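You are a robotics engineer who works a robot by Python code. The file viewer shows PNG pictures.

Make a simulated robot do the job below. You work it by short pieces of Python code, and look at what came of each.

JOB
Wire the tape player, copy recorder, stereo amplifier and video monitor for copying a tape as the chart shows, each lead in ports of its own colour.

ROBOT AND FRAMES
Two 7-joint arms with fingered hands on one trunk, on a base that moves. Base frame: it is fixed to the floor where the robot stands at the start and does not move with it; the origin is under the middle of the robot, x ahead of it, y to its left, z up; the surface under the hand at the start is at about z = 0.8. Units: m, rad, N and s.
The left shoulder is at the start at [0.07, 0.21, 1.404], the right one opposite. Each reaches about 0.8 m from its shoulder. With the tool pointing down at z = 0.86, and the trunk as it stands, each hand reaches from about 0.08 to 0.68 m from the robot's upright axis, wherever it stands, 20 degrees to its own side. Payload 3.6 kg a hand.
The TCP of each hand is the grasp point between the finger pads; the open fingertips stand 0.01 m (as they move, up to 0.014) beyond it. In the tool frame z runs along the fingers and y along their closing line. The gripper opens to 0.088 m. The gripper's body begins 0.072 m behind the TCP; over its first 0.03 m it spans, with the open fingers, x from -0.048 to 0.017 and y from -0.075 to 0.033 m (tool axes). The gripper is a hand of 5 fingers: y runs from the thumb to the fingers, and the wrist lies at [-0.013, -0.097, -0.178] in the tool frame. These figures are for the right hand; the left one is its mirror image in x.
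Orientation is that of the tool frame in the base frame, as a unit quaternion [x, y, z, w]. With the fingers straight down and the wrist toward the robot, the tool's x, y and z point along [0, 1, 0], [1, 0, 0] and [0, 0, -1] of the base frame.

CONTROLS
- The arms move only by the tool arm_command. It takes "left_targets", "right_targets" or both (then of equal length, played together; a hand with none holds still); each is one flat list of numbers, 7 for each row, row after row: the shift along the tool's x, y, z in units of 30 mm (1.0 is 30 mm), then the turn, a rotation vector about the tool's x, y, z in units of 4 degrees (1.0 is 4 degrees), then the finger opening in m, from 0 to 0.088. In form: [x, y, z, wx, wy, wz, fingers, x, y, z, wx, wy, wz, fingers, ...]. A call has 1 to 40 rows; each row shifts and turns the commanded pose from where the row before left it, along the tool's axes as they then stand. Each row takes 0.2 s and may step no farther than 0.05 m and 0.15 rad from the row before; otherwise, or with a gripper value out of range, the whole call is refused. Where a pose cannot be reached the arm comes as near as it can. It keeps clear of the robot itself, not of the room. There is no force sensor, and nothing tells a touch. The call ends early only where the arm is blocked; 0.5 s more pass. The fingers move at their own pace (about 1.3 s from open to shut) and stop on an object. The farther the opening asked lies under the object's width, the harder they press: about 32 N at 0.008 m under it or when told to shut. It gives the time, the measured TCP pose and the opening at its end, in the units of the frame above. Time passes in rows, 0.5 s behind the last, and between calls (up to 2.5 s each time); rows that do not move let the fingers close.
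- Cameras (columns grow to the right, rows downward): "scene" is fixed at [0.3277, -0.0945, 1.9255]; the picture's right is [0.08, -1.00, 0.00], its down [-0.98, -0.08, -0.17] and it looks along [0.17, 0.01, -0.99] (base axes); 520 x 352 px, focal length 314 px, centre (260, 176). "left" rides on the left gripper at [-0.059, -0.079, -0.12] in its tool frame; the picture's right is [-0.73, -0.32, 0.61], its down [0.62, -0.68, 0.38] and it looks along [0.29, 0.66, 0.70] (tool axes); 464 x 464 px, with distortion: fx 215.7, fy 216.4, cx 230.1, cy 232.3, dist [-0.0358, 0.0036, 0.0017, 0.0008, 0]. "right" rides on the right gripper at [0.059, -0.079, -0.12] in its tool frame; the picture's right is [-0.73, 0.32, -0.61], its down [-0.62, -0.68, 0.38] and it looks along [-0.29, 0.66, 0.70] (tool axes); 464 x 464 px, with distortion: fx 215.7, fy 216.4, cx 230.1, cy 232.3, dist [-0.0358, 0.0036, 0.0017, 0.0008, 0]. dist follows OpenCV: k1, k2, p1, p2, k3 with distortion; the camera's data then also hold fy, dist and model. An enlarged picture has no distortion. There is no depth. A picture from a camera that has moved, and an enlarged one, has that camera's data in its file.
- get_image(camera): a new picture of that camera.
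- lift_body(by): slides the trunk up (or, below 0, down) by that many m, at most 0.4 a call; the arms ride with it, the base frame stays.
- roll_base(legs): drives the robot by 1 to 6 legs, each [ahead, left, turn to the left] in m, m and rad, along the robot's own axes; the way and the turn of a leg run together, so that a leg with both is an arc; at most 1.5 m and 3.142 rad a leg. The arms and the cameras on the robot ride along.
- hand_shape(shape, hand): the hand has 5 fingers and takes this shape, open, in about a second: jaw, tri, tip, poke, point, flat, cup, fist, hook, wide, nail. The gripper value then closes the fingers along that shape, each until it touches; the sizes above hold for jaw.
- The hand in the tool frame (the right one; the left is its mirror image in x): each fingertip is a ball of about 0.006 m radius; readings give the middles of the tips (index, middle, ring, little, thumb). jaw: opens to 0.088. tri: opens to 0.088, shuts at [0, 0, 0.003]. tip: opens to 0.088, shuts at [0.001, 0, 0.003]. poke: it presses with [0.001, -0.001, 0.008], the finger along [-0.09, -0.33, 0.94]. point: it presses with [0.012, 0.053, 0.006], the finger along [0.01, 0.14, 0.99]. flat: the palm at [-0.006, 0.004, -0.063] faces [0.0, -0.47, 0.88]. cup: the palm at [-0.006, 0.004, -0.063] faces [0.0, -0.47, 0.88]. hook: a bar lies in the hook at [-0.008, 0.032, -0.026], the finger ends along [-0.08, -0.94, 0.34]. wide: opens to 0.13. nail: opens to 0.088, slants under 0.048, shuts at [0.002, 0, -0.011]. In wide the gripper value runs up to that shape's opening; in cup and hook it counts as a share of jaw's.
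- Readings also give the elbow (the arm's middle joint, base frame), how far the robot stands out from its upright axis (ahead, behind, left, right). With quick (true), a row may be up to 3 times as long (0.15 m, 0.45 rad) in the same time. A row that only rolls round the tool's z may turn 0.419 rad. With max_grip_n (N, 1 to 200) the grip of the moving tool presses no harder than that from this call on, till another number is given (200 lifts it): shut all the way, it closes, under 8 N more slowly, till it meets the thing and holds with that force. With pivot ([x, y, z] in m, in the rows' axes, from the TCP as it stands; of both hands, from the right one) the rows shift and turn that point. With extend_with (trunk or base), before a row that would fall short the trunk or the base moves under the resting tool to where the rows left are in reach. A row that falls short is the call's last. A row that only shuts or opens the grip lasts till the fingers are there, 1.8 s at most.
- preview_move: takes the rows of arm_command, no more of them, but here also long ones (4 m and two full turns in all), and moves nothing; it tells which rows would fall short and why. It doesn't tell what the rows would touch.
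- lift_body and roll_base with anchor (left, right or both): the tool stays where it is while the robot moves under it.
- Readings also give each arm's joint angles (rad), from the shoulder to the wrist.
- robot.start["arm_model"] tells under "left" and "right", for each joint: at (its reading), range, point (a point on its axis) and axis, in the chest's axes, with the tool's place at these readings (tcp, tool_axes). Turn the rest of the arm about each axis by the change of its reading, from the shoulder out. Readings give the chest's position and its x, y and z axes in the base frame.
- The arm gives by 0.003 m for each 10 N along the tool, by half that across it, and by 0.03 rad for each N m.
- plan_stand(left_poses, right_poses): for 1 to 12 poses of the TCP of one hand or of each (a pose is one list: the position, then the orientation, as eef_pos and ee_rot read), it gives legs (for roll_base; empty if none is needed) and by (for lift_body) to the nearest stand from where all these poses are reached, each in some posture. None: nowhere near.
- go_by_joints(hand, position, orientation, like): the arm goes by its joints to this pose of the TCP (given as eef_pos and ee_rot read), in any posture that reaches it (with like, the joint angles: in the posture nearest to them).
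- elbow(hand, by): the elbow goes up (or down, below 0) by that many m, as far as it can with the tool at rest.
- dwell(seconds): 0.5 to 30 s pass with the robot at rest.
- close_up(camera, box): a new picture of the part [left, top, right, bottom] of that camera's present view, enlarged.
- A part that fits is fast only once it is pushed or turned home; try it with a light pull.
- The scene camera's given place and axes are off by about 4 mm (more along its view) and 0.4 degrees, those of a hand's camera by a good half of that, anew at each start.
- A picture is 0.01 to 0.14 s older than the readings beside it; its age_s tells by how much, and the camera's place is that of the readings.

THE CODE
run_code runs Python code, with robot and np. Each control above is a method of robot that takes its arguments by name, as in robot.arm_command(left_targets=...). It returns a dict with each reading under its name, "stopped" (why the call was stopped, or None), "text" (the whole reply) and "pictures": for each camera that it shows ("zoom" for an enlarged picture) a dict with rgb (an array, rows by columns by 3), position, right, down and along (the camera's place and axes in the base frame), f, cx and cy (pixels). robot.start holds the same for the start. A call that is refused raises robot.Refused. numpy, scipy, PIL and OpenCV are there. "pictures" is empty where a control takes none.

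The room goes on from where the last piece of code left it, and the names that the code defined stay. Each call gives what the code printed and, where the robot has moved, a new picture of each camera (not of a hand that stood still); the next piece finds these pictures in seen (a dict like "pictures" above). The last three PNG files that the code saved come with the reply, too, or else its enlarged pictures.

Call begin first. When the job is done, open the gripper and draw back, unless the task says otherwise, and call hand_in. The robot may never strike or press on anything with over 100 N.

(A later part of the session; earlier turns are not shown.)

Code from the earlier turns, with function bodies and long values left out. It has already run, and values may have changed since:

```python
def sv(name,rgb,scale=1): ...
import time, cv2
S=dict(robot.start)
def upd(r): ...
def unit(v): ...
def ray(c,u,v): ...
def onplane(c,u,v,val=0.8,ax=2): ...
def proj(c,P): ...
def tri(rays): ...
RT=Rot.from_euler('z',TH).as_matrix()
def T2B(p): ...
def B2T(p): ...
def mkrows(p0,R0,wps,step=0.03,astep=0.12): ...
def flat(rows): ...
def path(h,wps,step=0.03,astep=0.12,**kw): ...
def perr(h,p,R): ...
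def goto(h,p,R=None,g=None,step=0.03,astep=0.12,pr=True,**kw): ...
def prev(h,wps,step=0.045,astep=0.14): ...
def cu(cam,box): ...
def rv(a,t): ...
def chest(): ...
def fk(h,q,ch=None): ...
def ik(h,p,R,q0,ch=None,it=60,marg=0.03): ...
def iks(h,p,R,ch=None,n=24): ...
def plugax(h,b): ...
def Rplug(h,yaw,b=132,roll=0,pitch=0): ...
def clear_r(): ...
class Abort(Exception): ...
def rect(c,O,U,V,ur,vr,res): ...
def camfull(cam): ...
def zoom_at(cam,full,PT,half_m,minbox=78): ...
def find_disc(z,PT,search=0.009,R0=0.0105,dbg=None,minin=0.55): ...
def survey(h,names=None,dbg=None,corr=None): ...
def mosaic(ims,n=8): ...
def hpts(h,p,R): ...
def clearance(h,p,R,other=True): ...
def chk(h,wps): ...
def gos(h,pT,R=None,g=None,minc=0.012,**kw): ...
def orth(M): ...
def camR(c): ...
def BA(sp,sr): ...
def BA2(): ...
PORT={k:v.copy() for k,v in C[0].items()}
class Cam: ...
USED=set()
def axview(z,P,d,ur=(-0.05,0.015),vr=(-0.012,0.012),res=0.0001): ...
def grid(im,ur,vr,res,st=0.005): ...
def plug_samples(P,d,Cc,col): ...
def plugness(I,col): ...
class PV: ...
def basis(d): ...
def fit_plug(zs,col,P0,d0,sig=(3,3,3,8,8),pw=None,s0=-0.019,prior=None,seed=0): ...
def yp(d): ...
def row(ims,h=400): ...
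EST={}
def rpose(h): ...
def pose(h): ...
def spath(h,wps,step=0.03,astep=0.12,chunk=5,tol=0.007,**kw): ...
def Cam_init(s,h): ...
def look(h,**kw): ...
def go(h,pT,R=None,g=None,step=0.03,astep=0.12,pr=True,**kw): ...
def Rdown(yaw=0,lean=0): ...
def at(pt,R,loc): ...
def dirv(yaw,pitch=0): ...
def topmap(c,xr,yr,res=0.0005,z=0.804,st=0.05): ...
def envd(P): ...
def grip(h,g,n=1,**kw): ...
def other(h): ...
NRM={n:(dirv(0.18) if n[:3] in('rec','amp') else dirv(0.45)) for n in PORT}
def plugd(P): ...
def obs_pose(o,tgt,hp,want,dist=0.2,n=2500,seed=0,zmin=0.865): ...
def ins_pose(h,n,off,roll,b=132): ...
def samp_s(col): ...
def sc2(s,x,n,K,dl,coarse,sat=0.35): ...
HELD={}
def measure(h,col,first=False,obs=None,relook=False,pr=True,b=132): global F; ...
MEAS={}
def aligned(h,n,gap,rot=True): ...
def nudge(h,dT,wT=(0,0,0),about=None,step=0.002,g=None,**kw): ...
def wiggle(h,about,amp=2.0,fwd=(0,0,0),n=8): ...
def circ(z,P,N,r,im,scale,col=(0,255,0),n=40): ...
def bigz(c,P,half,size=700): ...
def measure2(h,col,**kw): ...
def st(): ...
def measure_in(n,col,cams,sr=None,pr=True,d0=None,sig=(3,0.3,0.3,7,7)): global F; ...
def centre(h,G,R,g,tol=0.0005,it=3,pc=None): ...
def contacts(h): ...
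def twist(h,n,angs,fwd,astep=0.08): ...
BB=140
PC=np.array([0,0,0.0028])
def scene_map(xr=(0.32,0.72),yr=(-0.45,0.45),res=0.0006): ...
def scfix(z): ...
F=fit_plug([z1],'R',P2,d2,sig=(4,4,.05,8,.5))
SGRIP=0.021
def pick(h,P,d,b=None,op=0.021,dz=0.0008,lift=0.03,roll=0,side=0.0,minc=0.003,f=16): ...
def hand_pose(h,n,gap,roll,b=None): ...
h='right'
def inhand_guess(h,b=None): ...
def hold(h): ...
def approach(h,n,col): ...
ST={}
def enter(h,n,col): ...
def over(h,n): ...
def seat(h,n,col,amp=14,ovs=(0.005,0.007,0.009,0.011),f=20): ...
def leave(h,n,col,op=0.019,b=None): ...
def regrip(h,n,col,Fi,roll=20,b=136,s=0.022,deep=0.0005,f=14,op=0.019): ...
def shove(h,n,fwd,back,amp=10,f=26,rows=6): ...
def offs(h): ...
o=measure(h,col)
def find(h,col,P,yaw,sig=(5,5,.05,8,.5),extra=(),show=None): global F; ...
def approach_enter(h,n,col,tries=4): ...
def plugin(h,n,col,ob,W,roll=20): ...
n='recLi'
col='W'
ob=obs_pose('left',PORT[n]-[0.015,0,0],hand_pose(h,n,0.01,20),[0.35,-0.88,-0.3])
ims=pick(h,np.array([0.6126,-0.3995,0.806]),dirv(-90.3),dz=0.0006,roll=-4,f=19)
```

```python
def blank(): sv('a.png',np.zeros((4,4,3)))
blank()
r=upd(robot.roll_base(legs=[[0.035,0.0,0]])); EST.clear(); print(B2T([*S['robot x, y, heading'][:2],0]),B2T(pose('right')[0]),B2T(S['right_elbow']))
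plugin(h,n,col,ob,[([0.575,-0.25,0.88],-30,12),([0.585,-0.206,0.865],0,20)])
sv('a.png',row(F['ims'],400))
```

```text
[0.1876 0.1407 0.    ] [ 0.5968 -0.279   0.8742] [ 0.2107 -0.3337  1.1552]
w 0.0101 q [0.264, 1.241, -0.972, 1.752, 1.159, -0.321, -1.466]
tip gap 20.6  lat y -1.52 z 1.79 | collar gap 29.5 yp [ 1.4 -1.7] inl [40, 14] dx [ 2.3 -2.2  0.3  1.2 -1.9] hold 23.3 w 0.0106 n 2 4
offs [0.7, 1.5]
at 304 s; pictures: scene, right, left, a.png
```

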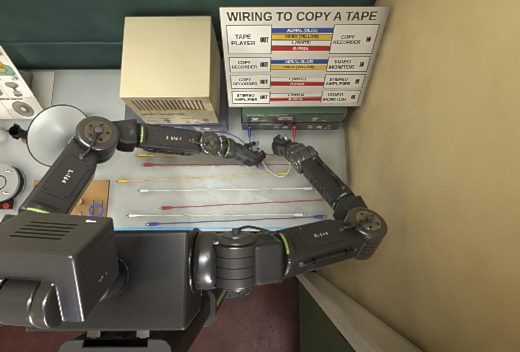

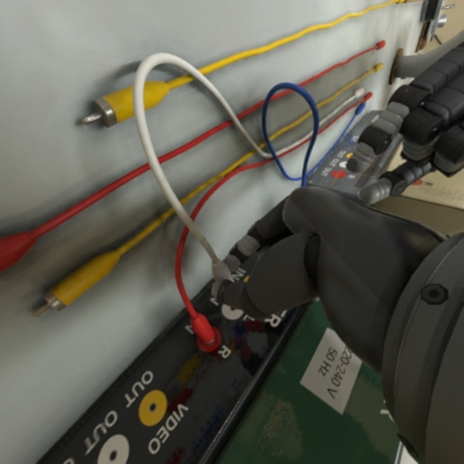

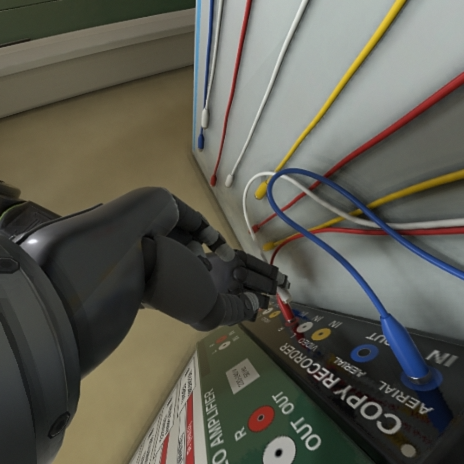

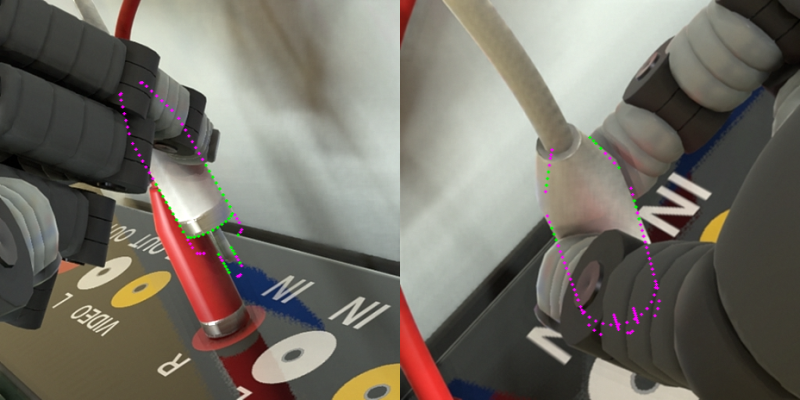

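```python
def plug_samples(P,d,Cc,col):
    P=np.atleast_2d(P);d=np.atleast_2d(d); v=Cc-P; ca=(v*d).sum(1); u=v-ca[:,None]*d; rho=np.linalg.norm(u,axis=1); u=u/rho[:,None]; w=np.cross(d,u)
    rp=0.0041 if col=='B' else 0.0016; cl_=-0.0039 if col=='B' else -0.0043
    S_=[(s,0.006,0,0) for s in np.arange(-0.0275,-0.0044,0.0015)]+[(s,0.003+0.3*(s+0.0383),0.3,0) for s in np.arange(-0.0372,-0.029,0.001)]+[(s,0.006,0,1) for s in(-0.003,-0.002,-0.001)]+[(s,rp,0,2) for s in np.arange(0.003,0.0076,0.00075)]
    A=np.array(S_); s,r,sl,k=A.T; X=[];Tn=[];N=[];K=[]
    cph=np.clip((r[None]+sl[None]*(ca[:,None]-s[None]))/rho[:,None],-.95,.95); sph=np.sqrt(1-cph**2)
    for sg in(1,-1):
        er=cph[...,None]*u[:,None]+sg*sph[...,None]*w[:,None]
        X.append(P[:,None]+s[None,:,None]*d[:,None]+r[None,:,None]*er); Tn.append(d[:,None]+sl[None,:,None]*er); N.append(er); K.append(k)
    bk=ca.mean()<0
    for s0,r0,phs,kk,sgn in[(cl_,0.006,np.linspace(-70,70,13),3,1),(0.009,rp-0.0011,np.linspace(-50,50,3)+(0 if bk else 180),4,1),(-0.0383,0.003,np.array([-75,-60,60,75.])+(180 if bk else 0),5,-1),
        (-0.0383,0.003,np.linspace(-80,80,7),6,1),(0.0,0.006,np.array([-75,-62,-49,-36,-23,23,36,49,62,75.])+(0 if bk else 180),1,1)]:
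        ph=np.radians(phs); er=np.cos(ph)[None,:,None]*u[:,None]+np.sin(ph)[None,:,None]*w[:,None]
        X.append(P[:,None]+s0*d[:,None]+r0*er); t=-np.sin(ph)[None,:,None]*u[:,None]+np.cos(ph)[None,:,None]*w[:,None]
        Tn.append(t if kk!=4 else np.broadcast_to(w[:,None],er.shape)); N.append(np.broadcast_to(sgn*d[:,None],er.shape)); K.append(np.full(len(ph),kk))
    return np.concatenate(X,1),np.concatenate(Tn,1),np.concatenate(N,1),np.concatenate(K).astype(int)
_ps=plug_samples; SS=samp_s('R')
def PV_init(s,z,col,P):
    s.z=z; s.C=B2T(z['position']); s.M=np.array([z['right'],z['down'],z['along']])@RT; s.col=col
    s.ppm=z['f']/((P-s.C)@s.M[2]); s.I=cv2.GaussianBlur(z['rgb'].astype('float32'),(0,0),max(1.0,s.ppm*0.00008)); s.L=np.log(s.I+15); s.pl=plugness(s.I,col)
    s.plc=cv2.GaussianBlur(s.pl,(0,0),max(1,s.ppm*0.0002))
    sg=max(1.2,s.ppm*0.00011); L=cv2.GaussianBlur(np.log(z['rgb'].astype('float32')+15),(0,0),sg); L2=cv2.GaussianBlur(L,(0,0),3*sg)
    gx,gy=[cv2.Sobel(L-0.9*L2,cv2.CV_32F,a,b)/8*sg for a,b in((1,0),(0,1))]
    Jxx,Jyy,Jxy=[cv2.GaussianBlur(a.sum(2),(0,0),sg*0.7) for a in(gx*gx,gy*gy,gx*gy)]
    m=np.sqrt(np.hypot(Jxx-Jyy,2*Jxy)); th=0.5*np.arctan2(2*Jxy,Jxx-Jyy)
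    yy,xx=np.mgrid[:m.shape[0],:m.shape[1]].astype('float32'); st=1.6*sg; mx=m.copy()
    for k in(-2,-1,1,2): mx=np.maximum(mx,cv2.remap(m,xx+k*st*np.cos(th),yy+k*st*np.sin(th),cv2.INTER_LINEAR))
    e=(m*m/(m*m+0.012**2))*(m/(mx+1e-9))**2
    s.Rk=np.stack([(e*np.cos(th-a)**20).astype('float32') for a in np.arange(12)*np.pi/12]); s.cache={}
def resp(s,x,n,spread):
    if spread not in s.cache:
        k=int(spread*s.ppm); ker=cv2.getStructuringElement(cv2.MORPH_ELLIPSE,(2*(k//2)+1,)*2)
        s.cache[spread]=np.stack([cv2.GaussianBlur(cv2.dilate(r,ker),(0,0),max(.5,k*0.35)) for r in s.Rk]) if k>0 else s.Rk
    A=s.cache[spread]; k=np.round(np.arctan2(n[...,1],n[...,0])/(np.pi/12)).astype(int)%12
    return A[k,np.clip(np.round(x[...,1]).astype(int),0,A.shape[1]-1),np.clip(np.round(x[...,0]).astype(int),0,A.shape[2]-1)]
def sc3(s,x,n,K,dl,coarse,sat=0.35):
    r=resp(s,x,n,round(dl*0.8,5) if coarse else 0.0001); lo,hi=s.z.get('srange',(-1,1)); pl=s.plc if coarse else s.pl; dl=max(dl,0.0004)
    a=x-n*dl*s.ppm; b=x+n*dl*s.ppm; pi,po=s.samp(pl,a),s.samp(pl,b); colr=(K==0)|(K==3)|(K==5)
    if s.col=='W':
        la,lb=s.samp(s.L,a).mean(-1),s.samp(s.L,b).mean(-1); w=np.where(colr,0.35+0.65*pi,0.9)*np.where(K==3,np.clip(0.7+2*(la-lb),0.2,1),1)
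    else: w=np.where(colr,pi*(1-0.55*po),np.where(K==6,0.6*pi,0.8*(1-0.7*pi)))
    return r*w*((SS>=lo)&(SS<=hi))
PV.__init__=PV_init; PV.sc=sc3
def best_fit(zs,col,P,d,sig,seeds=3,**kw):
    Fs=[fit_plug(zs,col,P,d,sig=sig,seed=k,**kw) for k in range(seeds)]; return max(Fs,key=lambda f:sum(f['inl'])-0.5*((f['x']/np.array(sig))**2).sum())
c=look(h,maxn=4); obs=look('left',maxn=4); dl=plugax(h,BB)[0]; HELD[h]=(PC+SGRIP*dl,dl); P,d=inhand_guess(h)
z1=obs.zoom(P-0.008*d,0.026); z2=c.zoom(P-0.022*d,0.024); z1['srange']=(-0.0175,1); z2['srange']=(-1,-0.0195); ZS=[z1,z2]; P0_,d0_=P,d
for k in range(3):
    F=fit_plug(ZS,col,P,d,sig=(2,1.3,1.5,7,9),seed=k); print(F['x'].round(1),F['inl'])
v=PV(z2,col,P); v1=PV(z1,col,P)
sv('a.png',np.vstack([row(F['ims'],450),row([np.dstack([(u.Rk.max(0)*255).astype('uint8')]*3) for u in(v1,v)],450)]))
```

```text
[-1.4 -2.4  0.5  5.4 -0.9] [34, 33]
[-1.3 -2.3  0.5  5.4 -0.9] [34, 33]
[-1.4 -2.4  0.5  5.4 -1. ] [34, 33]
at 304 s; pictures: a.png
```

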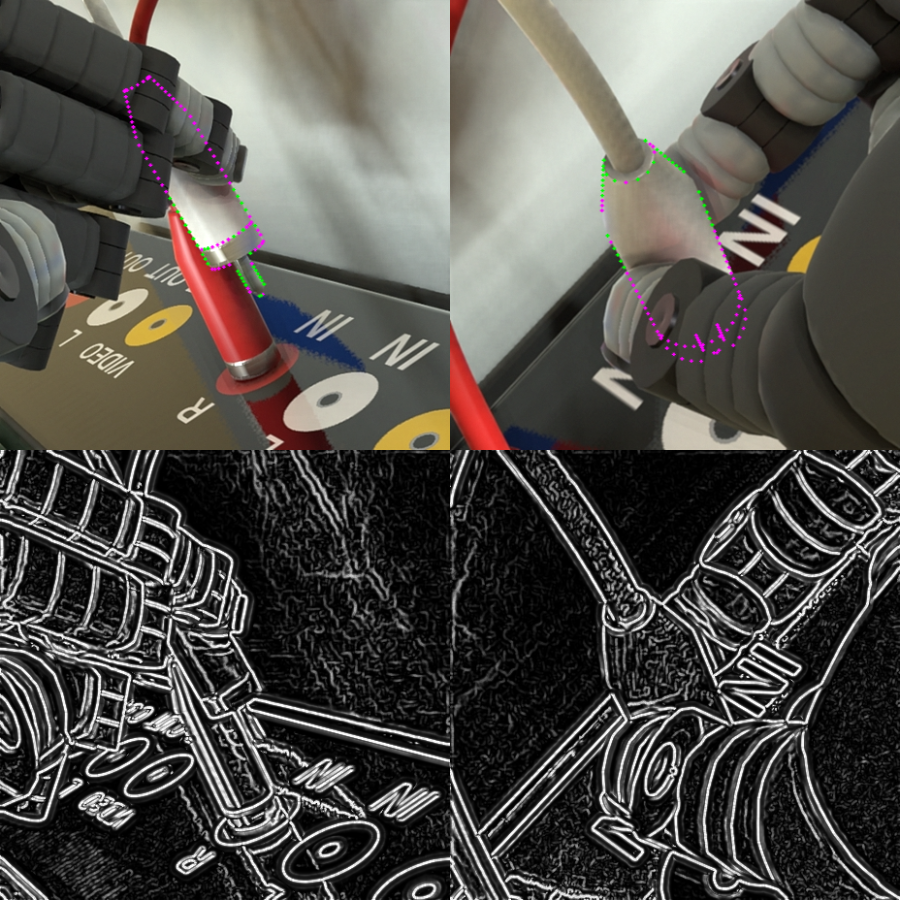

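```python
_PV_init=PV_init
def PV_init2(s,z,col,P):
    s.z=z; s.C=B2T(z['position']); s.M=np.array([z['right'],z['down'],z['along']])@RT; s.col=col
    s.ppm=z['f']/((P-s.C)@s.M[2]); s.I=cv2.GaussianBlur(z['rgb'].astype('float32'),(0,0),max(1.0,s.ppm*0.00008)); s.L=np.log(s.I+15); s.pl=plugness(s.I,col)
    s.plc=cv2.GaussianBlur(s.pl,(0,0),max(1,s.ppm*0.0002))
    sg=max(1.2,s.ppm*0.00011); L=cv2.GaussianBlur(np.log(z['rgb'].astype('float32')+15),(0,0),sg)
    gx,gy=[cv2.Sobel(L,cv2.CV_32F,a,b)/8*sg for a,b in((1,0),(0,1))]
    Jxx,Jyy,Jxy=[cv2.GaussianBlur(a.sum(2),(0,0),sg*0.7) for a in(gx*gx,gy*gy,gx*gy)]
    m=np.sqrt(np.hypot(Jxx-Jyy,2*Jxy)); th=0.5*np.arctan2(2*Jxy,Jxx-Jyy)
    yy,xx=np.mgrid[:m.shape[0],:m.shape[1]].astype('float32'); st=1.6*sg; ms=[cv2.remap(m,xx+k*st*np.cos(th),yy+k*st*np.sin(th),cv2.INTER_LINEAR) for k in(-2,-1,1,2)]
    mx=np.maximum(m,np.maximum(ms[1],ms[2])); m2=np.clip(m-0.5*(ms[0]+ms[3])*0.7,0,None)
    e=(m2*m2/(m2*m2+0.011**2))*(m/(mx+1e-9))**2
    s.Rk=np.stack([(e*np.cos(th-a)**20).astype('float32') for a in np.arange(12)*np.pi/12]); s.cache={}
PV.__init__=PV_init2
def measure(h,col,first=False,obs=None,pr=True):
    global F,ZS
    o=other(h); c=look(h,maxn=4)
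    if obs is None: obs=look(o,maxn=4)
    p,R=c.tool(); P=B2T(p+R@HELD[h][0]); d=B2T(R@HELD[h][1]); sig=(2,1.5,1.5,7,9) if first else (2,1.2,1.2,3,4)
    z1=obs.zoom(P-0.008*d,0.026); z2=c.zoom(P-0.022*d,0.024)
    n=MEAS.get('port'); hi=1 if n is None else (PORT[n]-P)@NRM[n]-0.0008
    z1['srange']=(-hold(h)+0.0035,max(hi,-0.0005)); z2['srange']=(-1,-hold(h)+0.0005); ZS=[z1,z2]
    F=best_fit(ZS,col,P,d,sig,seeds=3 if (first or col=='W') else 2); HELD[h]=(R.T@(T2B(F['P'])-p),R.T@T2B(F['d']))
    s=''
    if n:
        tip=F['P']+0.009*F['d']; e=tip-PORT[n]; el=e-NRM[n]*(e@NRM[n]); F['lat']=np.linalg.norm(el); F['gap']=(PORT[n]-F['P'])@NRM[n]; s='gap %.1f lat %.2f %.2f'%(F['gap']*1000,el[1]*1000,el[2]*1000)
    if pr: print(s,'yp',yp(F['d']),'inl',F['inl'],'hold %.1f'%(hold(h)*1000),'offs',offs(h),'w',S[h+'_gripper_width'],'n',c.n,obs.n)
    return obs
measure(h,col,first=True); contacts(h); ims=list(F['ims'])
try: approach_enter(h,n,col)
finally: sv('a.png',row(ims+F['ims'],400))
```

```text
gap 33.4 lat 0.35 2.43 yp [ 5.7 -0.8] inl [34, 30] hold 19.3 offs [0.7, 1.5] w 0.0106 n 2 4
axis in tool [-14.9  -0.6  15.3] [-0.773  0.095  0.628] b 140.9
   ix s -19.4  y 9.9  n 0.7  r 9.9
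   mid s -46.1  y 2.4  n 44.9  r 44.9
   th s -20.3  y -9.1  n 1.5  r 9.2
gap 13.4 lat -0.10 1.15 yp [1.3 0.7] inl [28, 36] hold 19.9 offs [0.6, 2.0] w 0.0104 n 4 4
gap 6.4 lat -0.18 -0.02 yp [-1.9  2.2] inl [22, 37] hold 19.3 offs [-0.3, 2.1] w 0.0096 n 4 4
at 307 s; pictures: scene, right, a.png
```

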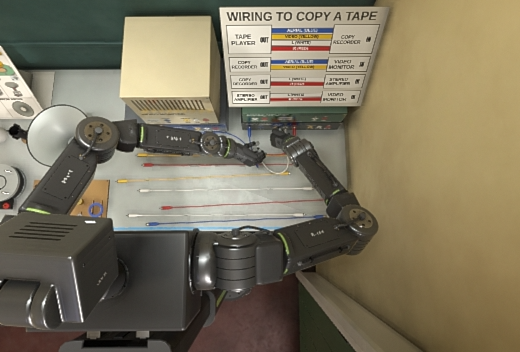

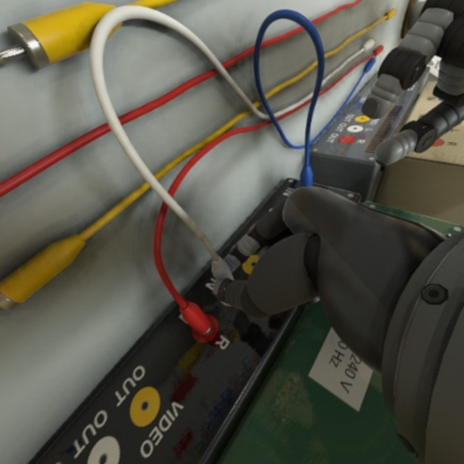

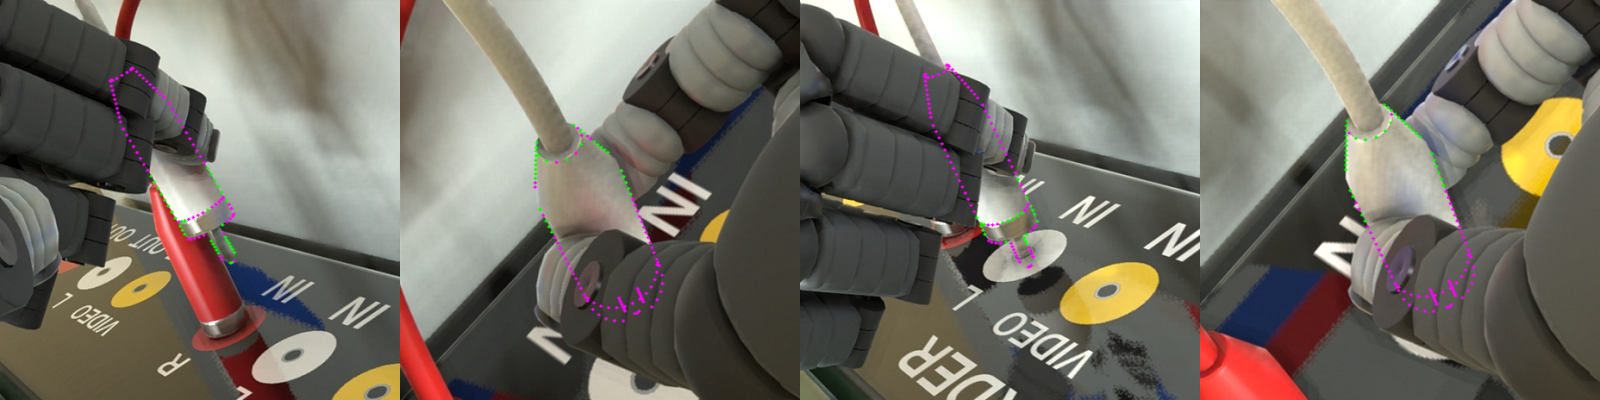

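```python
def push(h,n,col,ov=0.007,amp=10,f=24):
    fw=F['gap']+ov-over(h,n); shove(h,n,fw,ov-0.002,amp=amp,f=f); ST['cmd']+=fw-(ov-0.002)
    Pl,dl=HELD[h]; HELD[h]=(Pl-0.0012*dl,dl); o=measure(h,col); print('   residual overdrive %.1f'%(over(h,n)*1000)); return o
o=push(h,n,col); sv('a.png',row(F['ims']+[bigz(o,PORT[n]-[0.003,0,0],0.012)[1]],400))
```

```text
gap 2.5 lat -0.14 -0.04 yp [-1.5  2.9] inl [14, 35] hold 17.0 offs [-0.7, 1.9] w 0.007 n 4 4
   residual overdrive 2.2
at 309 s; pictures: scene, right, a.png
```

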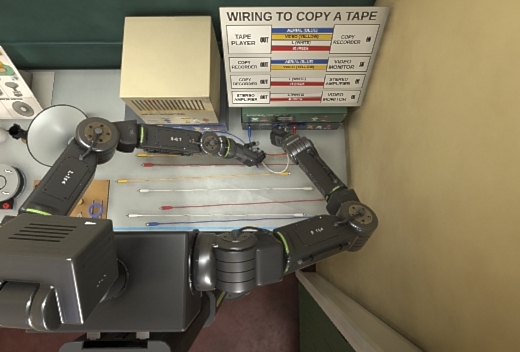

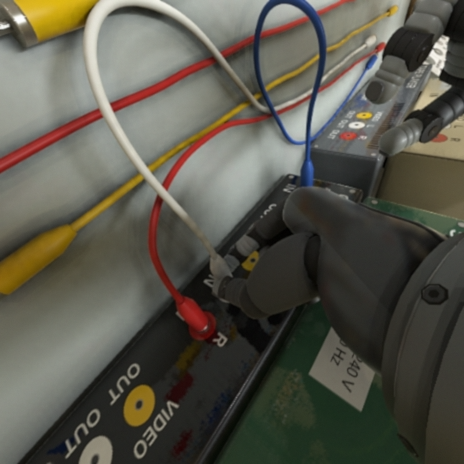

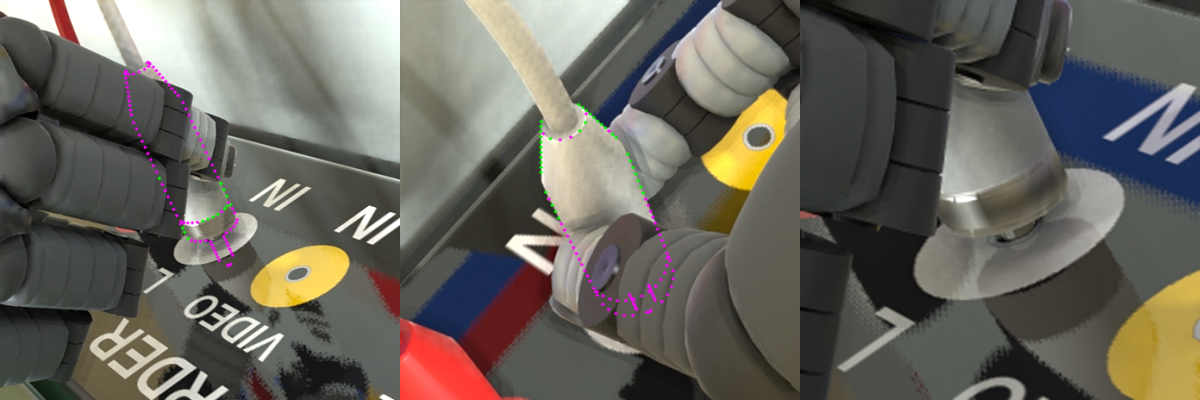

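```python
def free_measure(h,n,col,back=0.010,up=0.022,b=None):
    u=-B2T(pose(h)[1]@plugax(h,BB if b is None else b)[1]); nudge(h,-back*NRM[n]+up*u,step=0.008)
    c=look(h,maxn=4); o=look(other(h),maxn=4); return measure_in(n,col,[o,c],sig=(3,0.3,0.3,3,3))
def measure_in(n,col,cams,sr=None,pr=True,d0=None,sig=(3,0.3,0.3,7,7),g0=0.002):
    global F
    d0=NRM[n] if d0 is None else d0; P=PORT[n]-g0*d0; zs=[]
    for i,c in enumerate(cams):
        z=c.zoom(P-0.015*d0,0.028); z['srange']=(-1,0.0) if sr is None else sr[i]; zs.append(z)
    F=best_fit(zs,col,P,d0,sig,seeds=2,s0=0.004); F['gap']=(PORT[n]-F['P'])@NRM[n]
    if pr: print(n,'free: gap %.1f'%(F['gap']*1000),'yp',yp(F['d']),'inl',F['inl'])
    return F
def finish(h,n,col,roll=20):
    for k in range(5):
        if F['gap']<0.00065 and F['gap']>-0.001: return
        if hold(h)<0.0175 or abs(np.mean(offs(h)))>1.8 or S[h+'_gripper_width']<0.0062:
            if F['gap']>0.0062: raise Abort('too shallow to re-grip')
            nudge(h,-over(h,n)*NRM[n],step=0.004); grip(h,0.019); free_measure(h,n,col)
            if F['gap']>0.007: raise Abort('came out')
            regrip(h,n,col,dict(F),roll=roll,s=0.023,f=16); measure(h,col); ST['p0']=B2T(pose(h)[0]); ST['cmd']=0
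        push(h,n,col,ov=0.009+0.001*k,amp=12,f=26)
    raise Abort('not home')
def leave(h,n,col,op=0.019):
    ov=over(h,n); nudge(h,-(ov+0.004)*NRM[n],step=0.004,max_grip_n=14); ST['cmd']-=ov+0.004; measure(h,col); print('   pull %.1f'%(-over(h,n)*1000))
    nudge(h,0.0025*NRM[n]); grip(h,op); free_measure(h,n,col,up=0.03); USED.add(n); HELD.pop(h,None); return F['ims']
try:
    finish(h,n,col); leave(h,n,col)
finally: sv('a.png',row(F['ims']+[bigz(look(other(h),maxn=3),PORT[n]-[0.003,0,0],0.012)[1]],400))
```

```text
right grip 0.0188 ix [0.0006, 0.0156, 0.0043] th [0.0001, -0.0156, 0.0025]
recLi free: gap 2.6 yp [1.8 2.7] inl [49, 61]
centre err [ 0.26 -0.02 -0.49]
right grip 0.0055 ix [0.0012, 0.0077, 0.0042] th [-0.0003, -0.0104, 0.0021]
gap 2.4 lat 0.03 -0.01 yp [ 1.6 -2.1] inl [20, 28] hold 22.6 offs [-4.7, -2.1] w 0.0055 n 4 4
gap -6.1 lat 2.86 1.75 yp [7.1 2. ] inl [21, 6] hold 24.8 offs [-7.9, -8.9] w 0.0011 n 4 4
   residual overdrive -2.4
right grip 0.0186 ix [-0.0002, 0.0155, 0.0036] th [0.0004, -0.017, 0.0029]
recLi free: gap 1.8 yp [ 0.2 -2.4] inl [46, 67]
centre err [-0.57 -0.32 -0.28]
right grip 0.005 ix [0.001, 0.0088, 0.0032] th [0.0013, -0.0103, 0.0021]
gap 1.8 lat 0.23 -0.18 yp [ 1.  -4.1] inl [22, 30] hold 23.5 offs [-3.0, -2.5] w 0.005 n 4 4
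gap -7.4 lat -3.15 -2.78 yp [ 0.5 -7.1] inl [19, 12] hold 26.4 offs [-7.5, -8.6] w 0.0038 n 4 4
   residual overdrive -1.9
right grip 0.0177 ix [0.0001, 0.0156, 0.0038] th [0.0001, -0.0167, 0.003]
recLi free: gap 1.7 yp [ 0.5 -2.7] inl [47, 63]
centre err [ 0.04 -0.01 -0.18]
right grip 0.0061 ix [0.0003, 0.0086, 0.0032] th [0.0001, -0.0105, 0.001]
gap 1.8 lat 0.09 -0.35 yp [ 1.  -4.7] inl [23, 34] hold 22.7 offs [-2.2, -0.6] w 0.0061 n 4 4
gap -2.8 lat 3.95 0.29 yp [10.2 -2.8] inl [17, 8] hold 21.8 offs [-7.8, -9.0] w 0.004 n 4 4
   residual overdrive -1.8
right grip 0.0189 ix [0.0002, 0.0153, 0.0027] th [0.0, -0.0163, 0.003]
recLi free: gap 1.8 yp [ 0.  -2.5] inl [48, 65]
centre err [-0.2  -0.17  0.04]
right grip 0.006 ix [0.0005, 0.0089, 0.0035] th [0.0001, -0.0096, 0.0027]
gap 1.7 lat -0.08 -0.28 yp [-0.6 -4.6] inl [19, 33] hold 23.0 offs [-2.9, -2.0] w 0.006 n 4 4
gap -0.2 lat -0.16 -1.31 yp [  1.9 -13.8] inl [25, 13] hold 20.2 offs [-6.9, -10.3] w 0.0015 n 4 4
   residual overdrive -0.1
gap 1.3 lat 3.17 -0.18 yp [  2.6 -14.8] inl [28, 16] hold 20.4 offs [-9.2, -14.8] w 0.0021 n 4 4
   pull 2.0
right grip 0.0209 ix [0.0002, 0.0159, 0.0027] th [-0.0006, -0.0157, 0.0019]
recLi free: gap 1.9 yp [ 1.4 -2.2] inl [58, 73]
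at 358 s; pictures: scene, right, a.png
```

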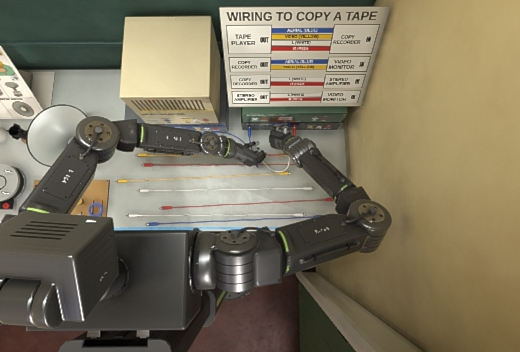

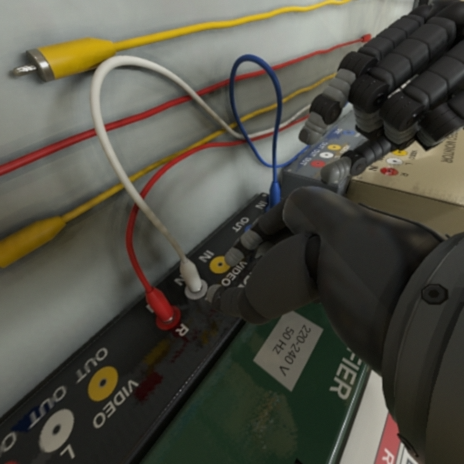

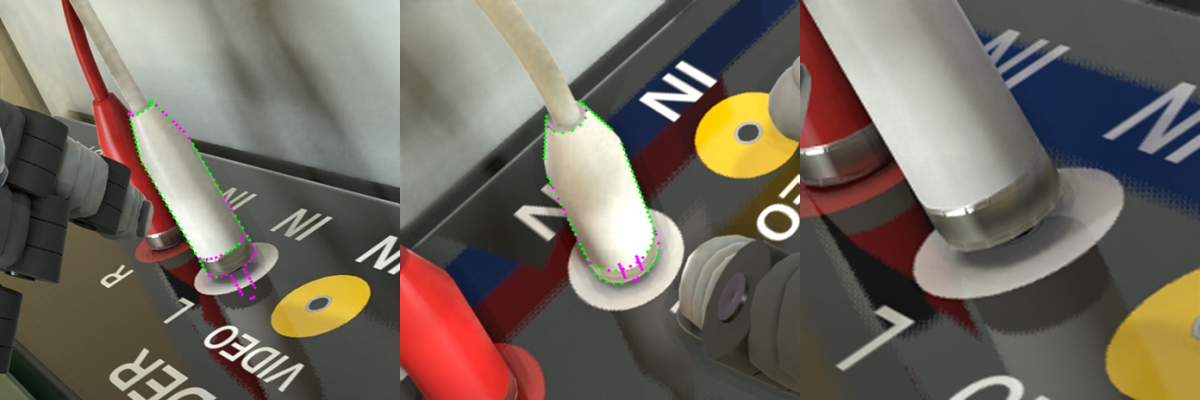

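```python
def regrip(h,n,col,Fi,roll=20,b=136,s=0.021,deep=-0.0008,op=0.019):
    y_,p_=yp(Fi['d']); d=unit(0.5*Fi['d']+0.5*NRM[n]); y_,p_=yp(d); R=Rplug(h,y_,b=b,roll=roll,pitch=-p_); dn=B2T(R@plugax(h,b)[1])
    P=PORT[n]-Fi['gap']*d; G=P-s*d+deep*dn
    if np.linalg.norm(B2T(pose(h)[0])-G)>0.012: go(h,at(G-0.02*dn-0.004*NRM[n],R,PC),R,g=op,pr=False,step=0.015)
    for k in range(3):
        centre(h,G,R,op,tol=0.0004,it=4); grip(h,0.0,max_grip_n=12)
        p,Rt=look(h,maxn=4).tool(); HELD[h]=(Rt.T@(T2B(P)-p),Rt.T@T2B(d)); measure(h,col); e=np.mean(offs(h))-0.4
        if abs(e)<1.1: break
        grip(h,op); G=G+dn*np.clip(e,-1.5,1.5)*0.0006
    ST['p0']=B2T(pose(h)[0]); ST['cmd']=0
USED.discard(n); blank()
try:
    regrip(h,n,col,dict(F)); ims=list(F['ims']); push(h,n,col,ov=0.009,amp=10,f=22)
finally: sv('a.png',row(ims+F['ims'],400))
```

```text
centre err [ 0.68  0.17 -0.14]
right grip 0.0086 ix [0.0022, 0.0084, 0.0031] th [0.0001, -0.0103, 0.0018]
gap 1.8 lat 0.17 0.02 yp [5.4 1.7] inl [17, 37] hold 20.2 offs [0.9, 3.3] w 0.0086 n 4 4
right grip 0.0193 ix [0.0018, 0.0143, 0.003] th [-0.0005, -0.016, 0.0032]
centre err [0.09 0.3  0.63]
right grip 0.0079 ix [0.0018, 0.0081, 0.0038] th [0.0001, -0.0091, 0.0026]
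gap 2.3 lat 0.37 0.04 yp [4.1 2.2] inl [19, 33] hold 20.0 offs [0.9, 2.9] w 0.0079 n 4 4
right grip 0.0188 ix [0.0004, 0.0144, 0.0044] th [-0.0007, -0.0162, 0.0021]
centre err [-0.32 -0.03  0.02]
right grip 0.0059 ix [0.0035, 0.0071, 0.0043] th [-0.0007, -0.0095, 0.0019]
gap -0.6 lat -1.09 -0.40 yp [1.  1.6] inl [18, 17] hold 22.3 offs [-1.9, 2.7] w 0.0059 n 4 4
gap 1.4 lat -0.13 0.29 yp [6.8 8.4] inl [20, 31] hold 19.3 offs [4.9, 6.3] w 0.0035 n 4 4
   residual overdrive 1.0
at 375 s; pictures: scene, right, a.png
```

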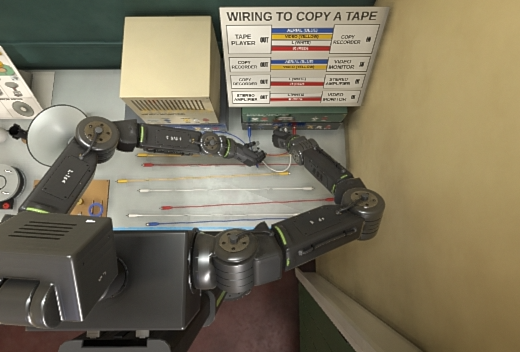

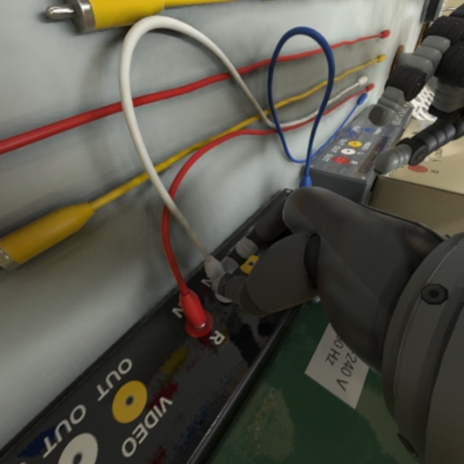

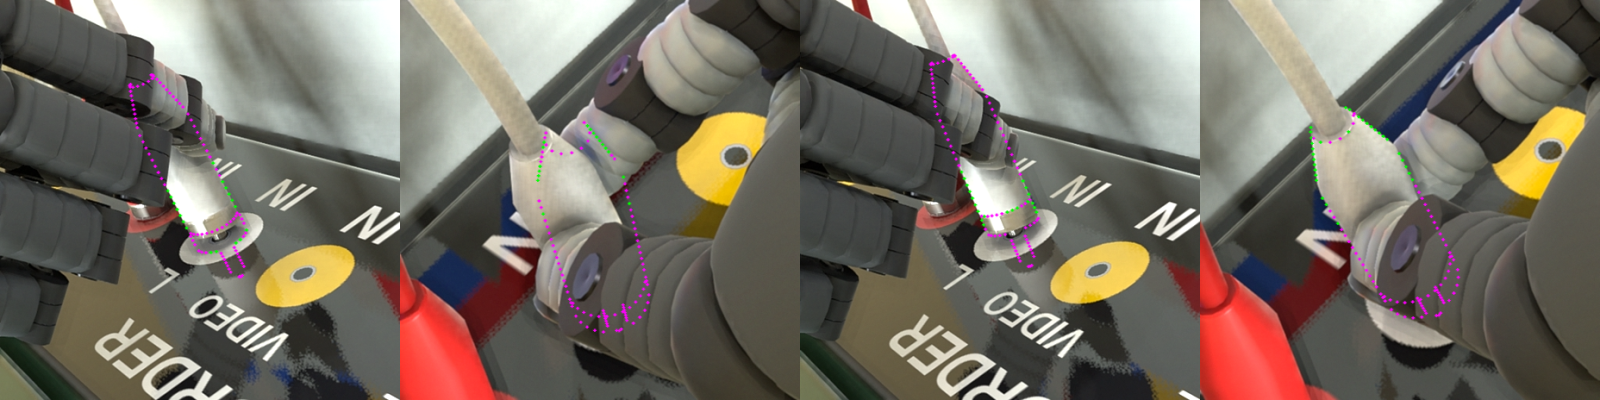

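```python
def to_shape(h,n,shape,R,op,pos=None):
    P=PORT[n]+[-0.085,0,0.062] if pos is None else pos
    gos(h,P,R,pr=False); upd(robot.hand_shape(shape=shape,hand=h)); grip(h,op)
grip(h,0.020); free_measure(h,n,col,up=0.03); Fi=dict(F)
gos('left',B2T(ob[1])+[-0.01,0.04,0.01],ob[2],pr=False)
B3=108; PC3=np.array([0,0.0015,0.003]); R3=Rplug(h,yp(NRM[n])[0],b=B3,roll=30); up3=-B2T(R3@plugax(h,B3)[1])
to_shape(h,n,'tri',R3,0.020); print(S[h+'_fingertips'])
d=unit(Fi['d']+NRM[n]); G=PORT[n]-(Fi['gap']+0.036)*d
gos(h,at(G+0.03*up3,R3,PC3),R3,pr=False); c=centre(h,G,R3,0.020,pc=PC3); o=look('left',maxn=4)
ims=[o.zoom(PORT[n]-[0.025,0,0],0.035)['rgb'],c.zoom(G,0.025)['rgb']]
grip(h,0.0,max_grip_n=10); print(S[h+'_fingertips']); c=look(h,maxn=4); o=look('left',maxn=4); measure_in(n,col,[o],sr=[(-0.024,0)],sig=(2,.3,.3,2,4))
ims+=[F['ims'][0],c.zoom(G,0.025)['rgb']]; sv('a.png',row(ims,400))
```

```text
right grip 0.0199 ix [-0.0002, 0.0165, 0.0032] th [-0.0001, -0.0174, 0.0033]
recLi free: gap 2.0 yp [4.2 2.4] inl [64, 68]
right grip 0.0202 ix [0.0082, 0.0165, 0.0031] th [-0.0001, -0.0169, 0.0036]
[[0.0082, 0.0165, 0.0031], [-0.0071, 0.0159, 0.0031], [-0.0208, -0.0059, -0.0467], [-0.0303, -0.0068, -0.0515], [-0.0001, -0.0169, 0.0036]]
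centre err [ 0.28  0.15 -0.47]
right grip 0.0 ix [0.0081, 0.0063, 0.0046] th [0.0007, -0.0073, 0.003]
[[0.0081, 0.0063, 0.0046], [-0.0073, 0.0079, 0.004], [-0.0199, -0.0065, -0.0491], [-0.0297, -0.007, -0.0541], [0.0007, -0.0073, 0.003]]
recLi free: gap 3.0 yp [-2.5  0.4] inl [38]
at 390 s; pictures: scene, right, left, a.png
```

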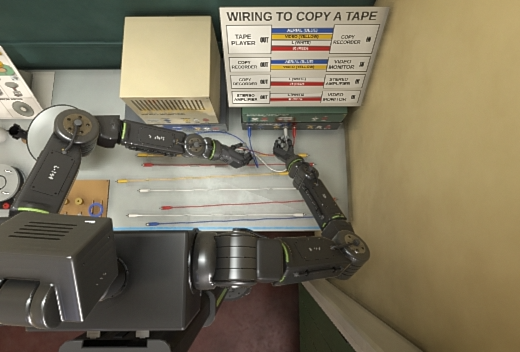

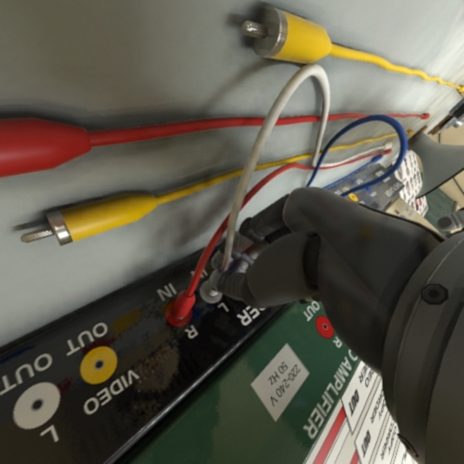

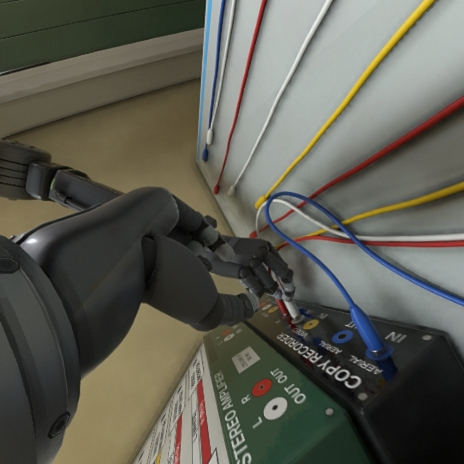

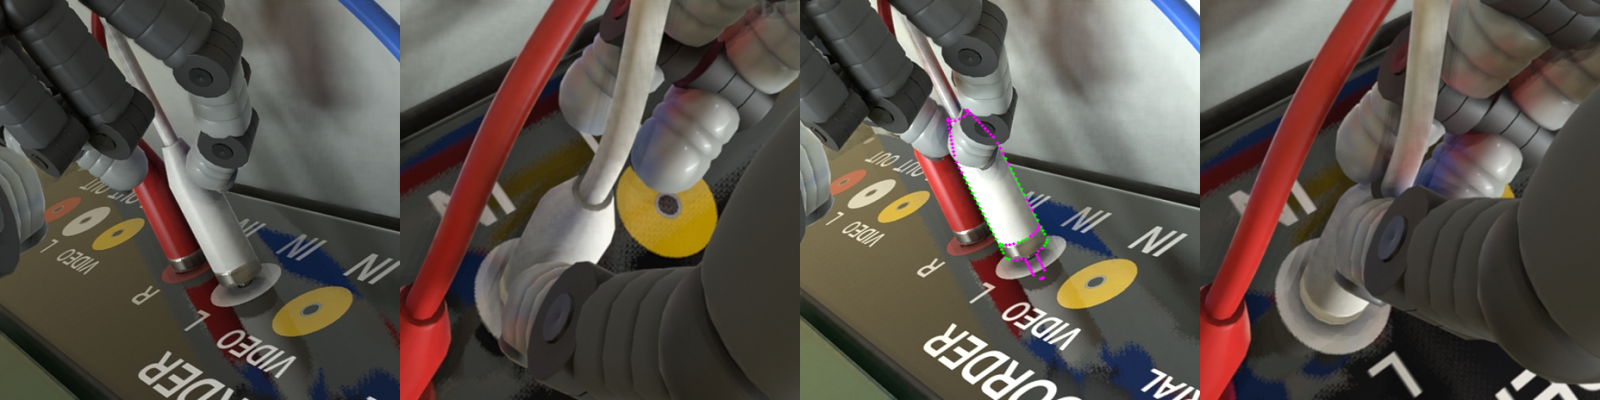

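```python
p0=B2T(pose(h)[0]); ims=[]
def st3():
    c=look(h,maxn=4); o=look(other(h),maxn=4); measure_in(n,col,[o],sr=[(-0.024,0)],sig=(2,.3,.3,2,4),g0=0.001)
    print('   tool',((B2T(c.tool()[0])-p0)*1000).round(1),[S[h+'_fingertips'][i] for i in(0,1,4)]); ims.append(F['ims'][0]); ims.append(c.zoom(G,0.025)['rgb']); return o
shove(h,n,0.011,0.0,amp=8,f=14); o=st3()
if F['gap']>0.0007 and F['inl'][0]>25:
    shove(h,n,0.005,0.0,amp=8,f=16); o=st3()
sv('a.png',row(ims+[bigz(o,PORT[n]-[0.003,0,0],0.012)[1]],330))
```

```text
recLi free: gap 1.2 yp [-8.7  0.9] inl [36]
   tool [3.5 0.7 0. ] [[0.0092, 0.006, 0.0036], [-0.0079, 0.008, 0.0041], [-0.0001, -0.0047, 0.0021]]
recLi free: gap 1.4 yp [-11.4  -0.5] inl [39]
   tool [4.6 0.6 0.6] [[0.008, 0.0064, 0.0041], [-0.0095, 0.009, 0.0048], [-0.0014, -0.0025, 0.0017]]
at 395 s; pictures: scene, right, a.png
```

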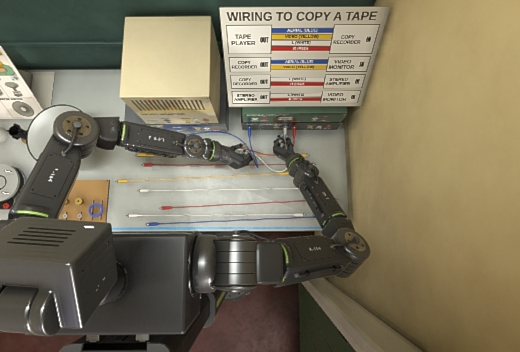

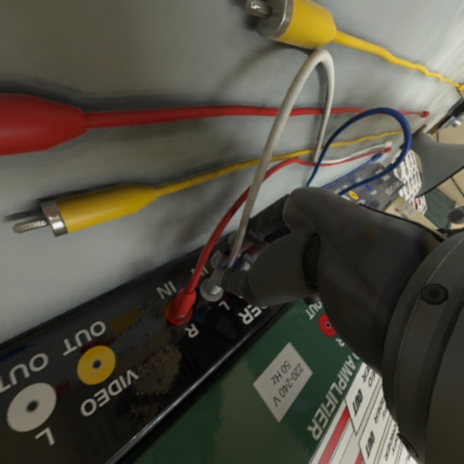

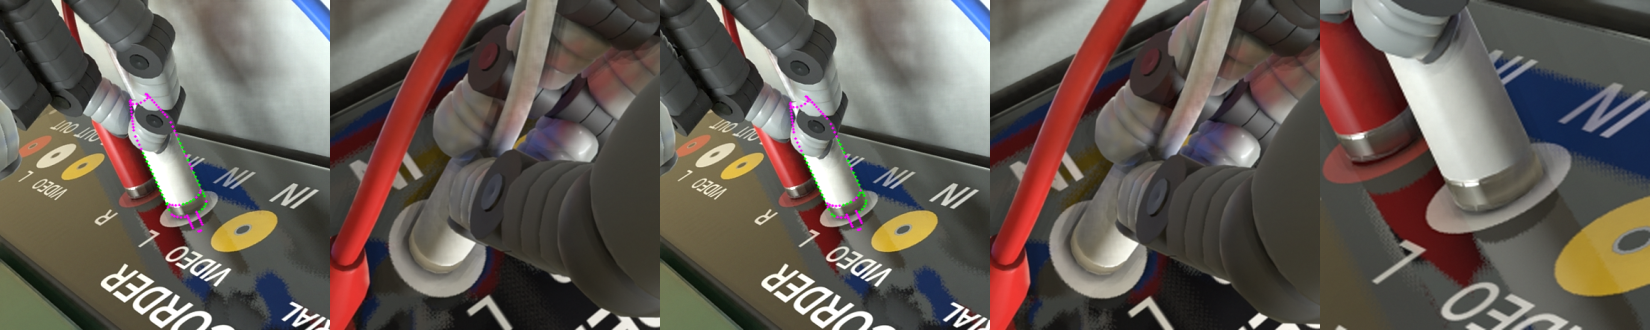

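```python
def st3(pr=True):
    global CAM
    c=look(h,maxn=4); o=look(other(h),maxn=4); measure_in(n,col,[o,c],sr=[(-0.024,0),(-0.018,0)],sig=(2,.3,.3,6,4),g0=0.001,pr=pr); CAM=(c,o)
    if pr: print('   tool',((B2T(c.tool()[0])-p0)*1000).round(1),[S[h+'_fingertips'][i] for i in(0,1,4)])
    return o
st3(); ims=list(F['ims'])
for k in range(3):
    e=(F['d']-NRM[n])*0.036; e[0]=0
    if np.linalg.norm(e)<0.001: break
    nudge(h,e*0.9,step=0.002); o=st3()
sv('a.png',row(ims+F['ims']+[bigz(o,PORT[n]-[0.003,0,0],0.012)[1]],330))
```

```text
recLi free: gap -0.1 yp [-1.5  3.1] inl [32, 29]
   tool [4.6 0.6 0.6] [[0.008, 0.0064, 0.0041], [-0.0095, 0.009, 0.0048], [-0.0014, -0.0025, 0.0017]]
recLi free: gap -0.2 yp [-0.8  2.3] inl [31, 28]
   tool [4.6 0.2 1.2] [[0.008, 0.0064, 0.0041], [-0.0095, 0.009, 0.0048], [-0.0014, -0.0025, 0.0017]]
recLi free: gap -0.1 yp [-1.   0.4] inl [29, 25]
   tool [ 4.6 -0.6  2.5] [[0.008, 0.0064, 0.0041], [-0.0087, 0.0103, 0.0051], [-0.0014, -0.0025, 0.0017]]
at 396 s; pictures: scene, a.png
```

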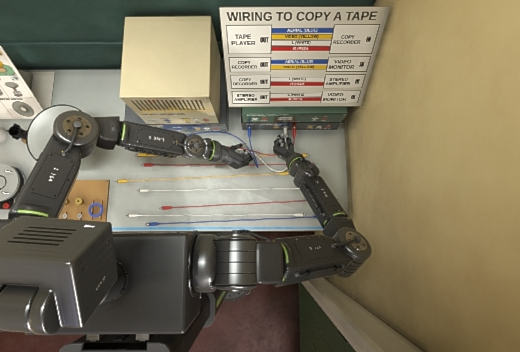

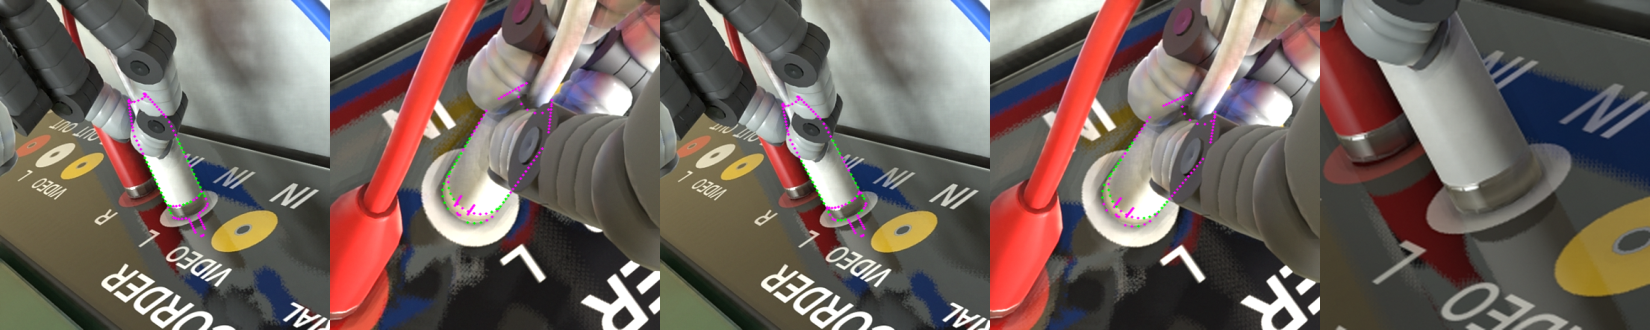

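```python
def free3(h,n,col,up=0.03,back=0.004):
    u=-B2T(pose(h)[1]@plugax(h,B3)[1]); nudge(h,-back*NRM[n]+up*u,step=0.008)
    c=look(h,maxn=4); o=look(other(h),maxn=4); measure_in(n,col,[o,c],sig=(2,0.3,0.3,3,3),g0=0.001); return c,o
nudge(h,-0.0105*NRM[n],step=0.004); grip(h,0.018); c,o=free3(h,n,col); USED.add(n); ims=[bigz(o,PORT[n]-[0.003,0,0],0.012)[1]]
def cage(h,n_,col_,Fi,roll=30,pr=True):
    global n,col,p0,G
    n,col=n_,col_; R3=Rplug(h,yp(NRM[n])[0],b=B3,roll=roll); up3=-B2T(R3@plugax(h,B3)[1])
    d=unit(Fi['d']+NRM[n]); G=PORT[n]-(Fi['gap']+0.036)*d
    gos(h,at(G+0.03*up3,R3,PC3),R3,g=0.018,pr=False,minc=0.004); centre(h,G,R3,0.018,pc=PC3,tol=0.0008)
    grip(h,0.0,max_grip_n=10); p0=B2T(look(h,maxn=4).tool()[0]); fw=max(Fi['gap'],0)+0.010; cmd=fw
    shove(h,n,fw,0.0,amp=8,f=14); st3()
    for k in range(3):
        e=(F['d']-NRM[n])*0.036; e[0]=0; ok=F['inl'][0]>=18 and F['inl'][1]>=10
        if not ok or (F['gap']<0.0003 and np.linalg.norm(e)<0.002): break
        if np.linalg.norm(e)>0.001: nudge(h,np.clip(e*0.9,-0.003,0.003),step=0.002)
        ovd=cmd-(B2T(pose(h)[0])-p0)@NRM[n]; fw=np.clip(0.011+0.001*k-ovd,0,0.006); shove(h,n,fw,0.0,amp=10,f=16); cmd+=fw; st3()
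    ims=list(F['ims']); ovd=cmd-(B2T(pose(h)[0])-p0)@NRM[n]
    nudge(h,-(ovd-0.001)*NRM[n],step=0.004); grip(h,0.018); c,o=free3(h,n,col)
    return ims+[bigz(o,PORT[n]-[0.003,0,0],0.012)[1]]
measure_in('recRi','R',[c,o],sig=(2,0.3,0.3,3,3),g0=0.001)
try: ims+=cage(h,'recRi','R',dict(F))
finally: sv('a.png',row(ims,380))
```

```text
right grip 0.0172 ix [0.0079, 0.0153, 0.0037] th [0.0005, -0.0163, 0.0028]
recLi free: gap -0.2 yp [ 0.6 -0. ] inl [45, 69]
recRi free: gap 0.6 yp [-0.5  1.7] inl [73, 14]
centre err [-0.12 -0.91 -0.95]
right grip 0.0001 ix [0.0071, 0.0039, 0.0042] th [-0.0014, -0.0072, 0.0032]
recRi free: gap 0.1 yp [-2.7  0.3] inl [33, 28]
   tool [3.3 0.2 1.9] [[0.007, 0.0003, 0.0019], [-0.0101, 0.0069, 0.0037], [0.0003, -0.0044, 0.002]]
right grip 0.0181 ix [0.0069, 0.0148, 0.003] th [0.001, -0.0156, 0.0032]
recRi free: gap 0.3 yp [-1.   0.2] inl [33, 78]
at 410 s; pictures: scene, right, a.png
```

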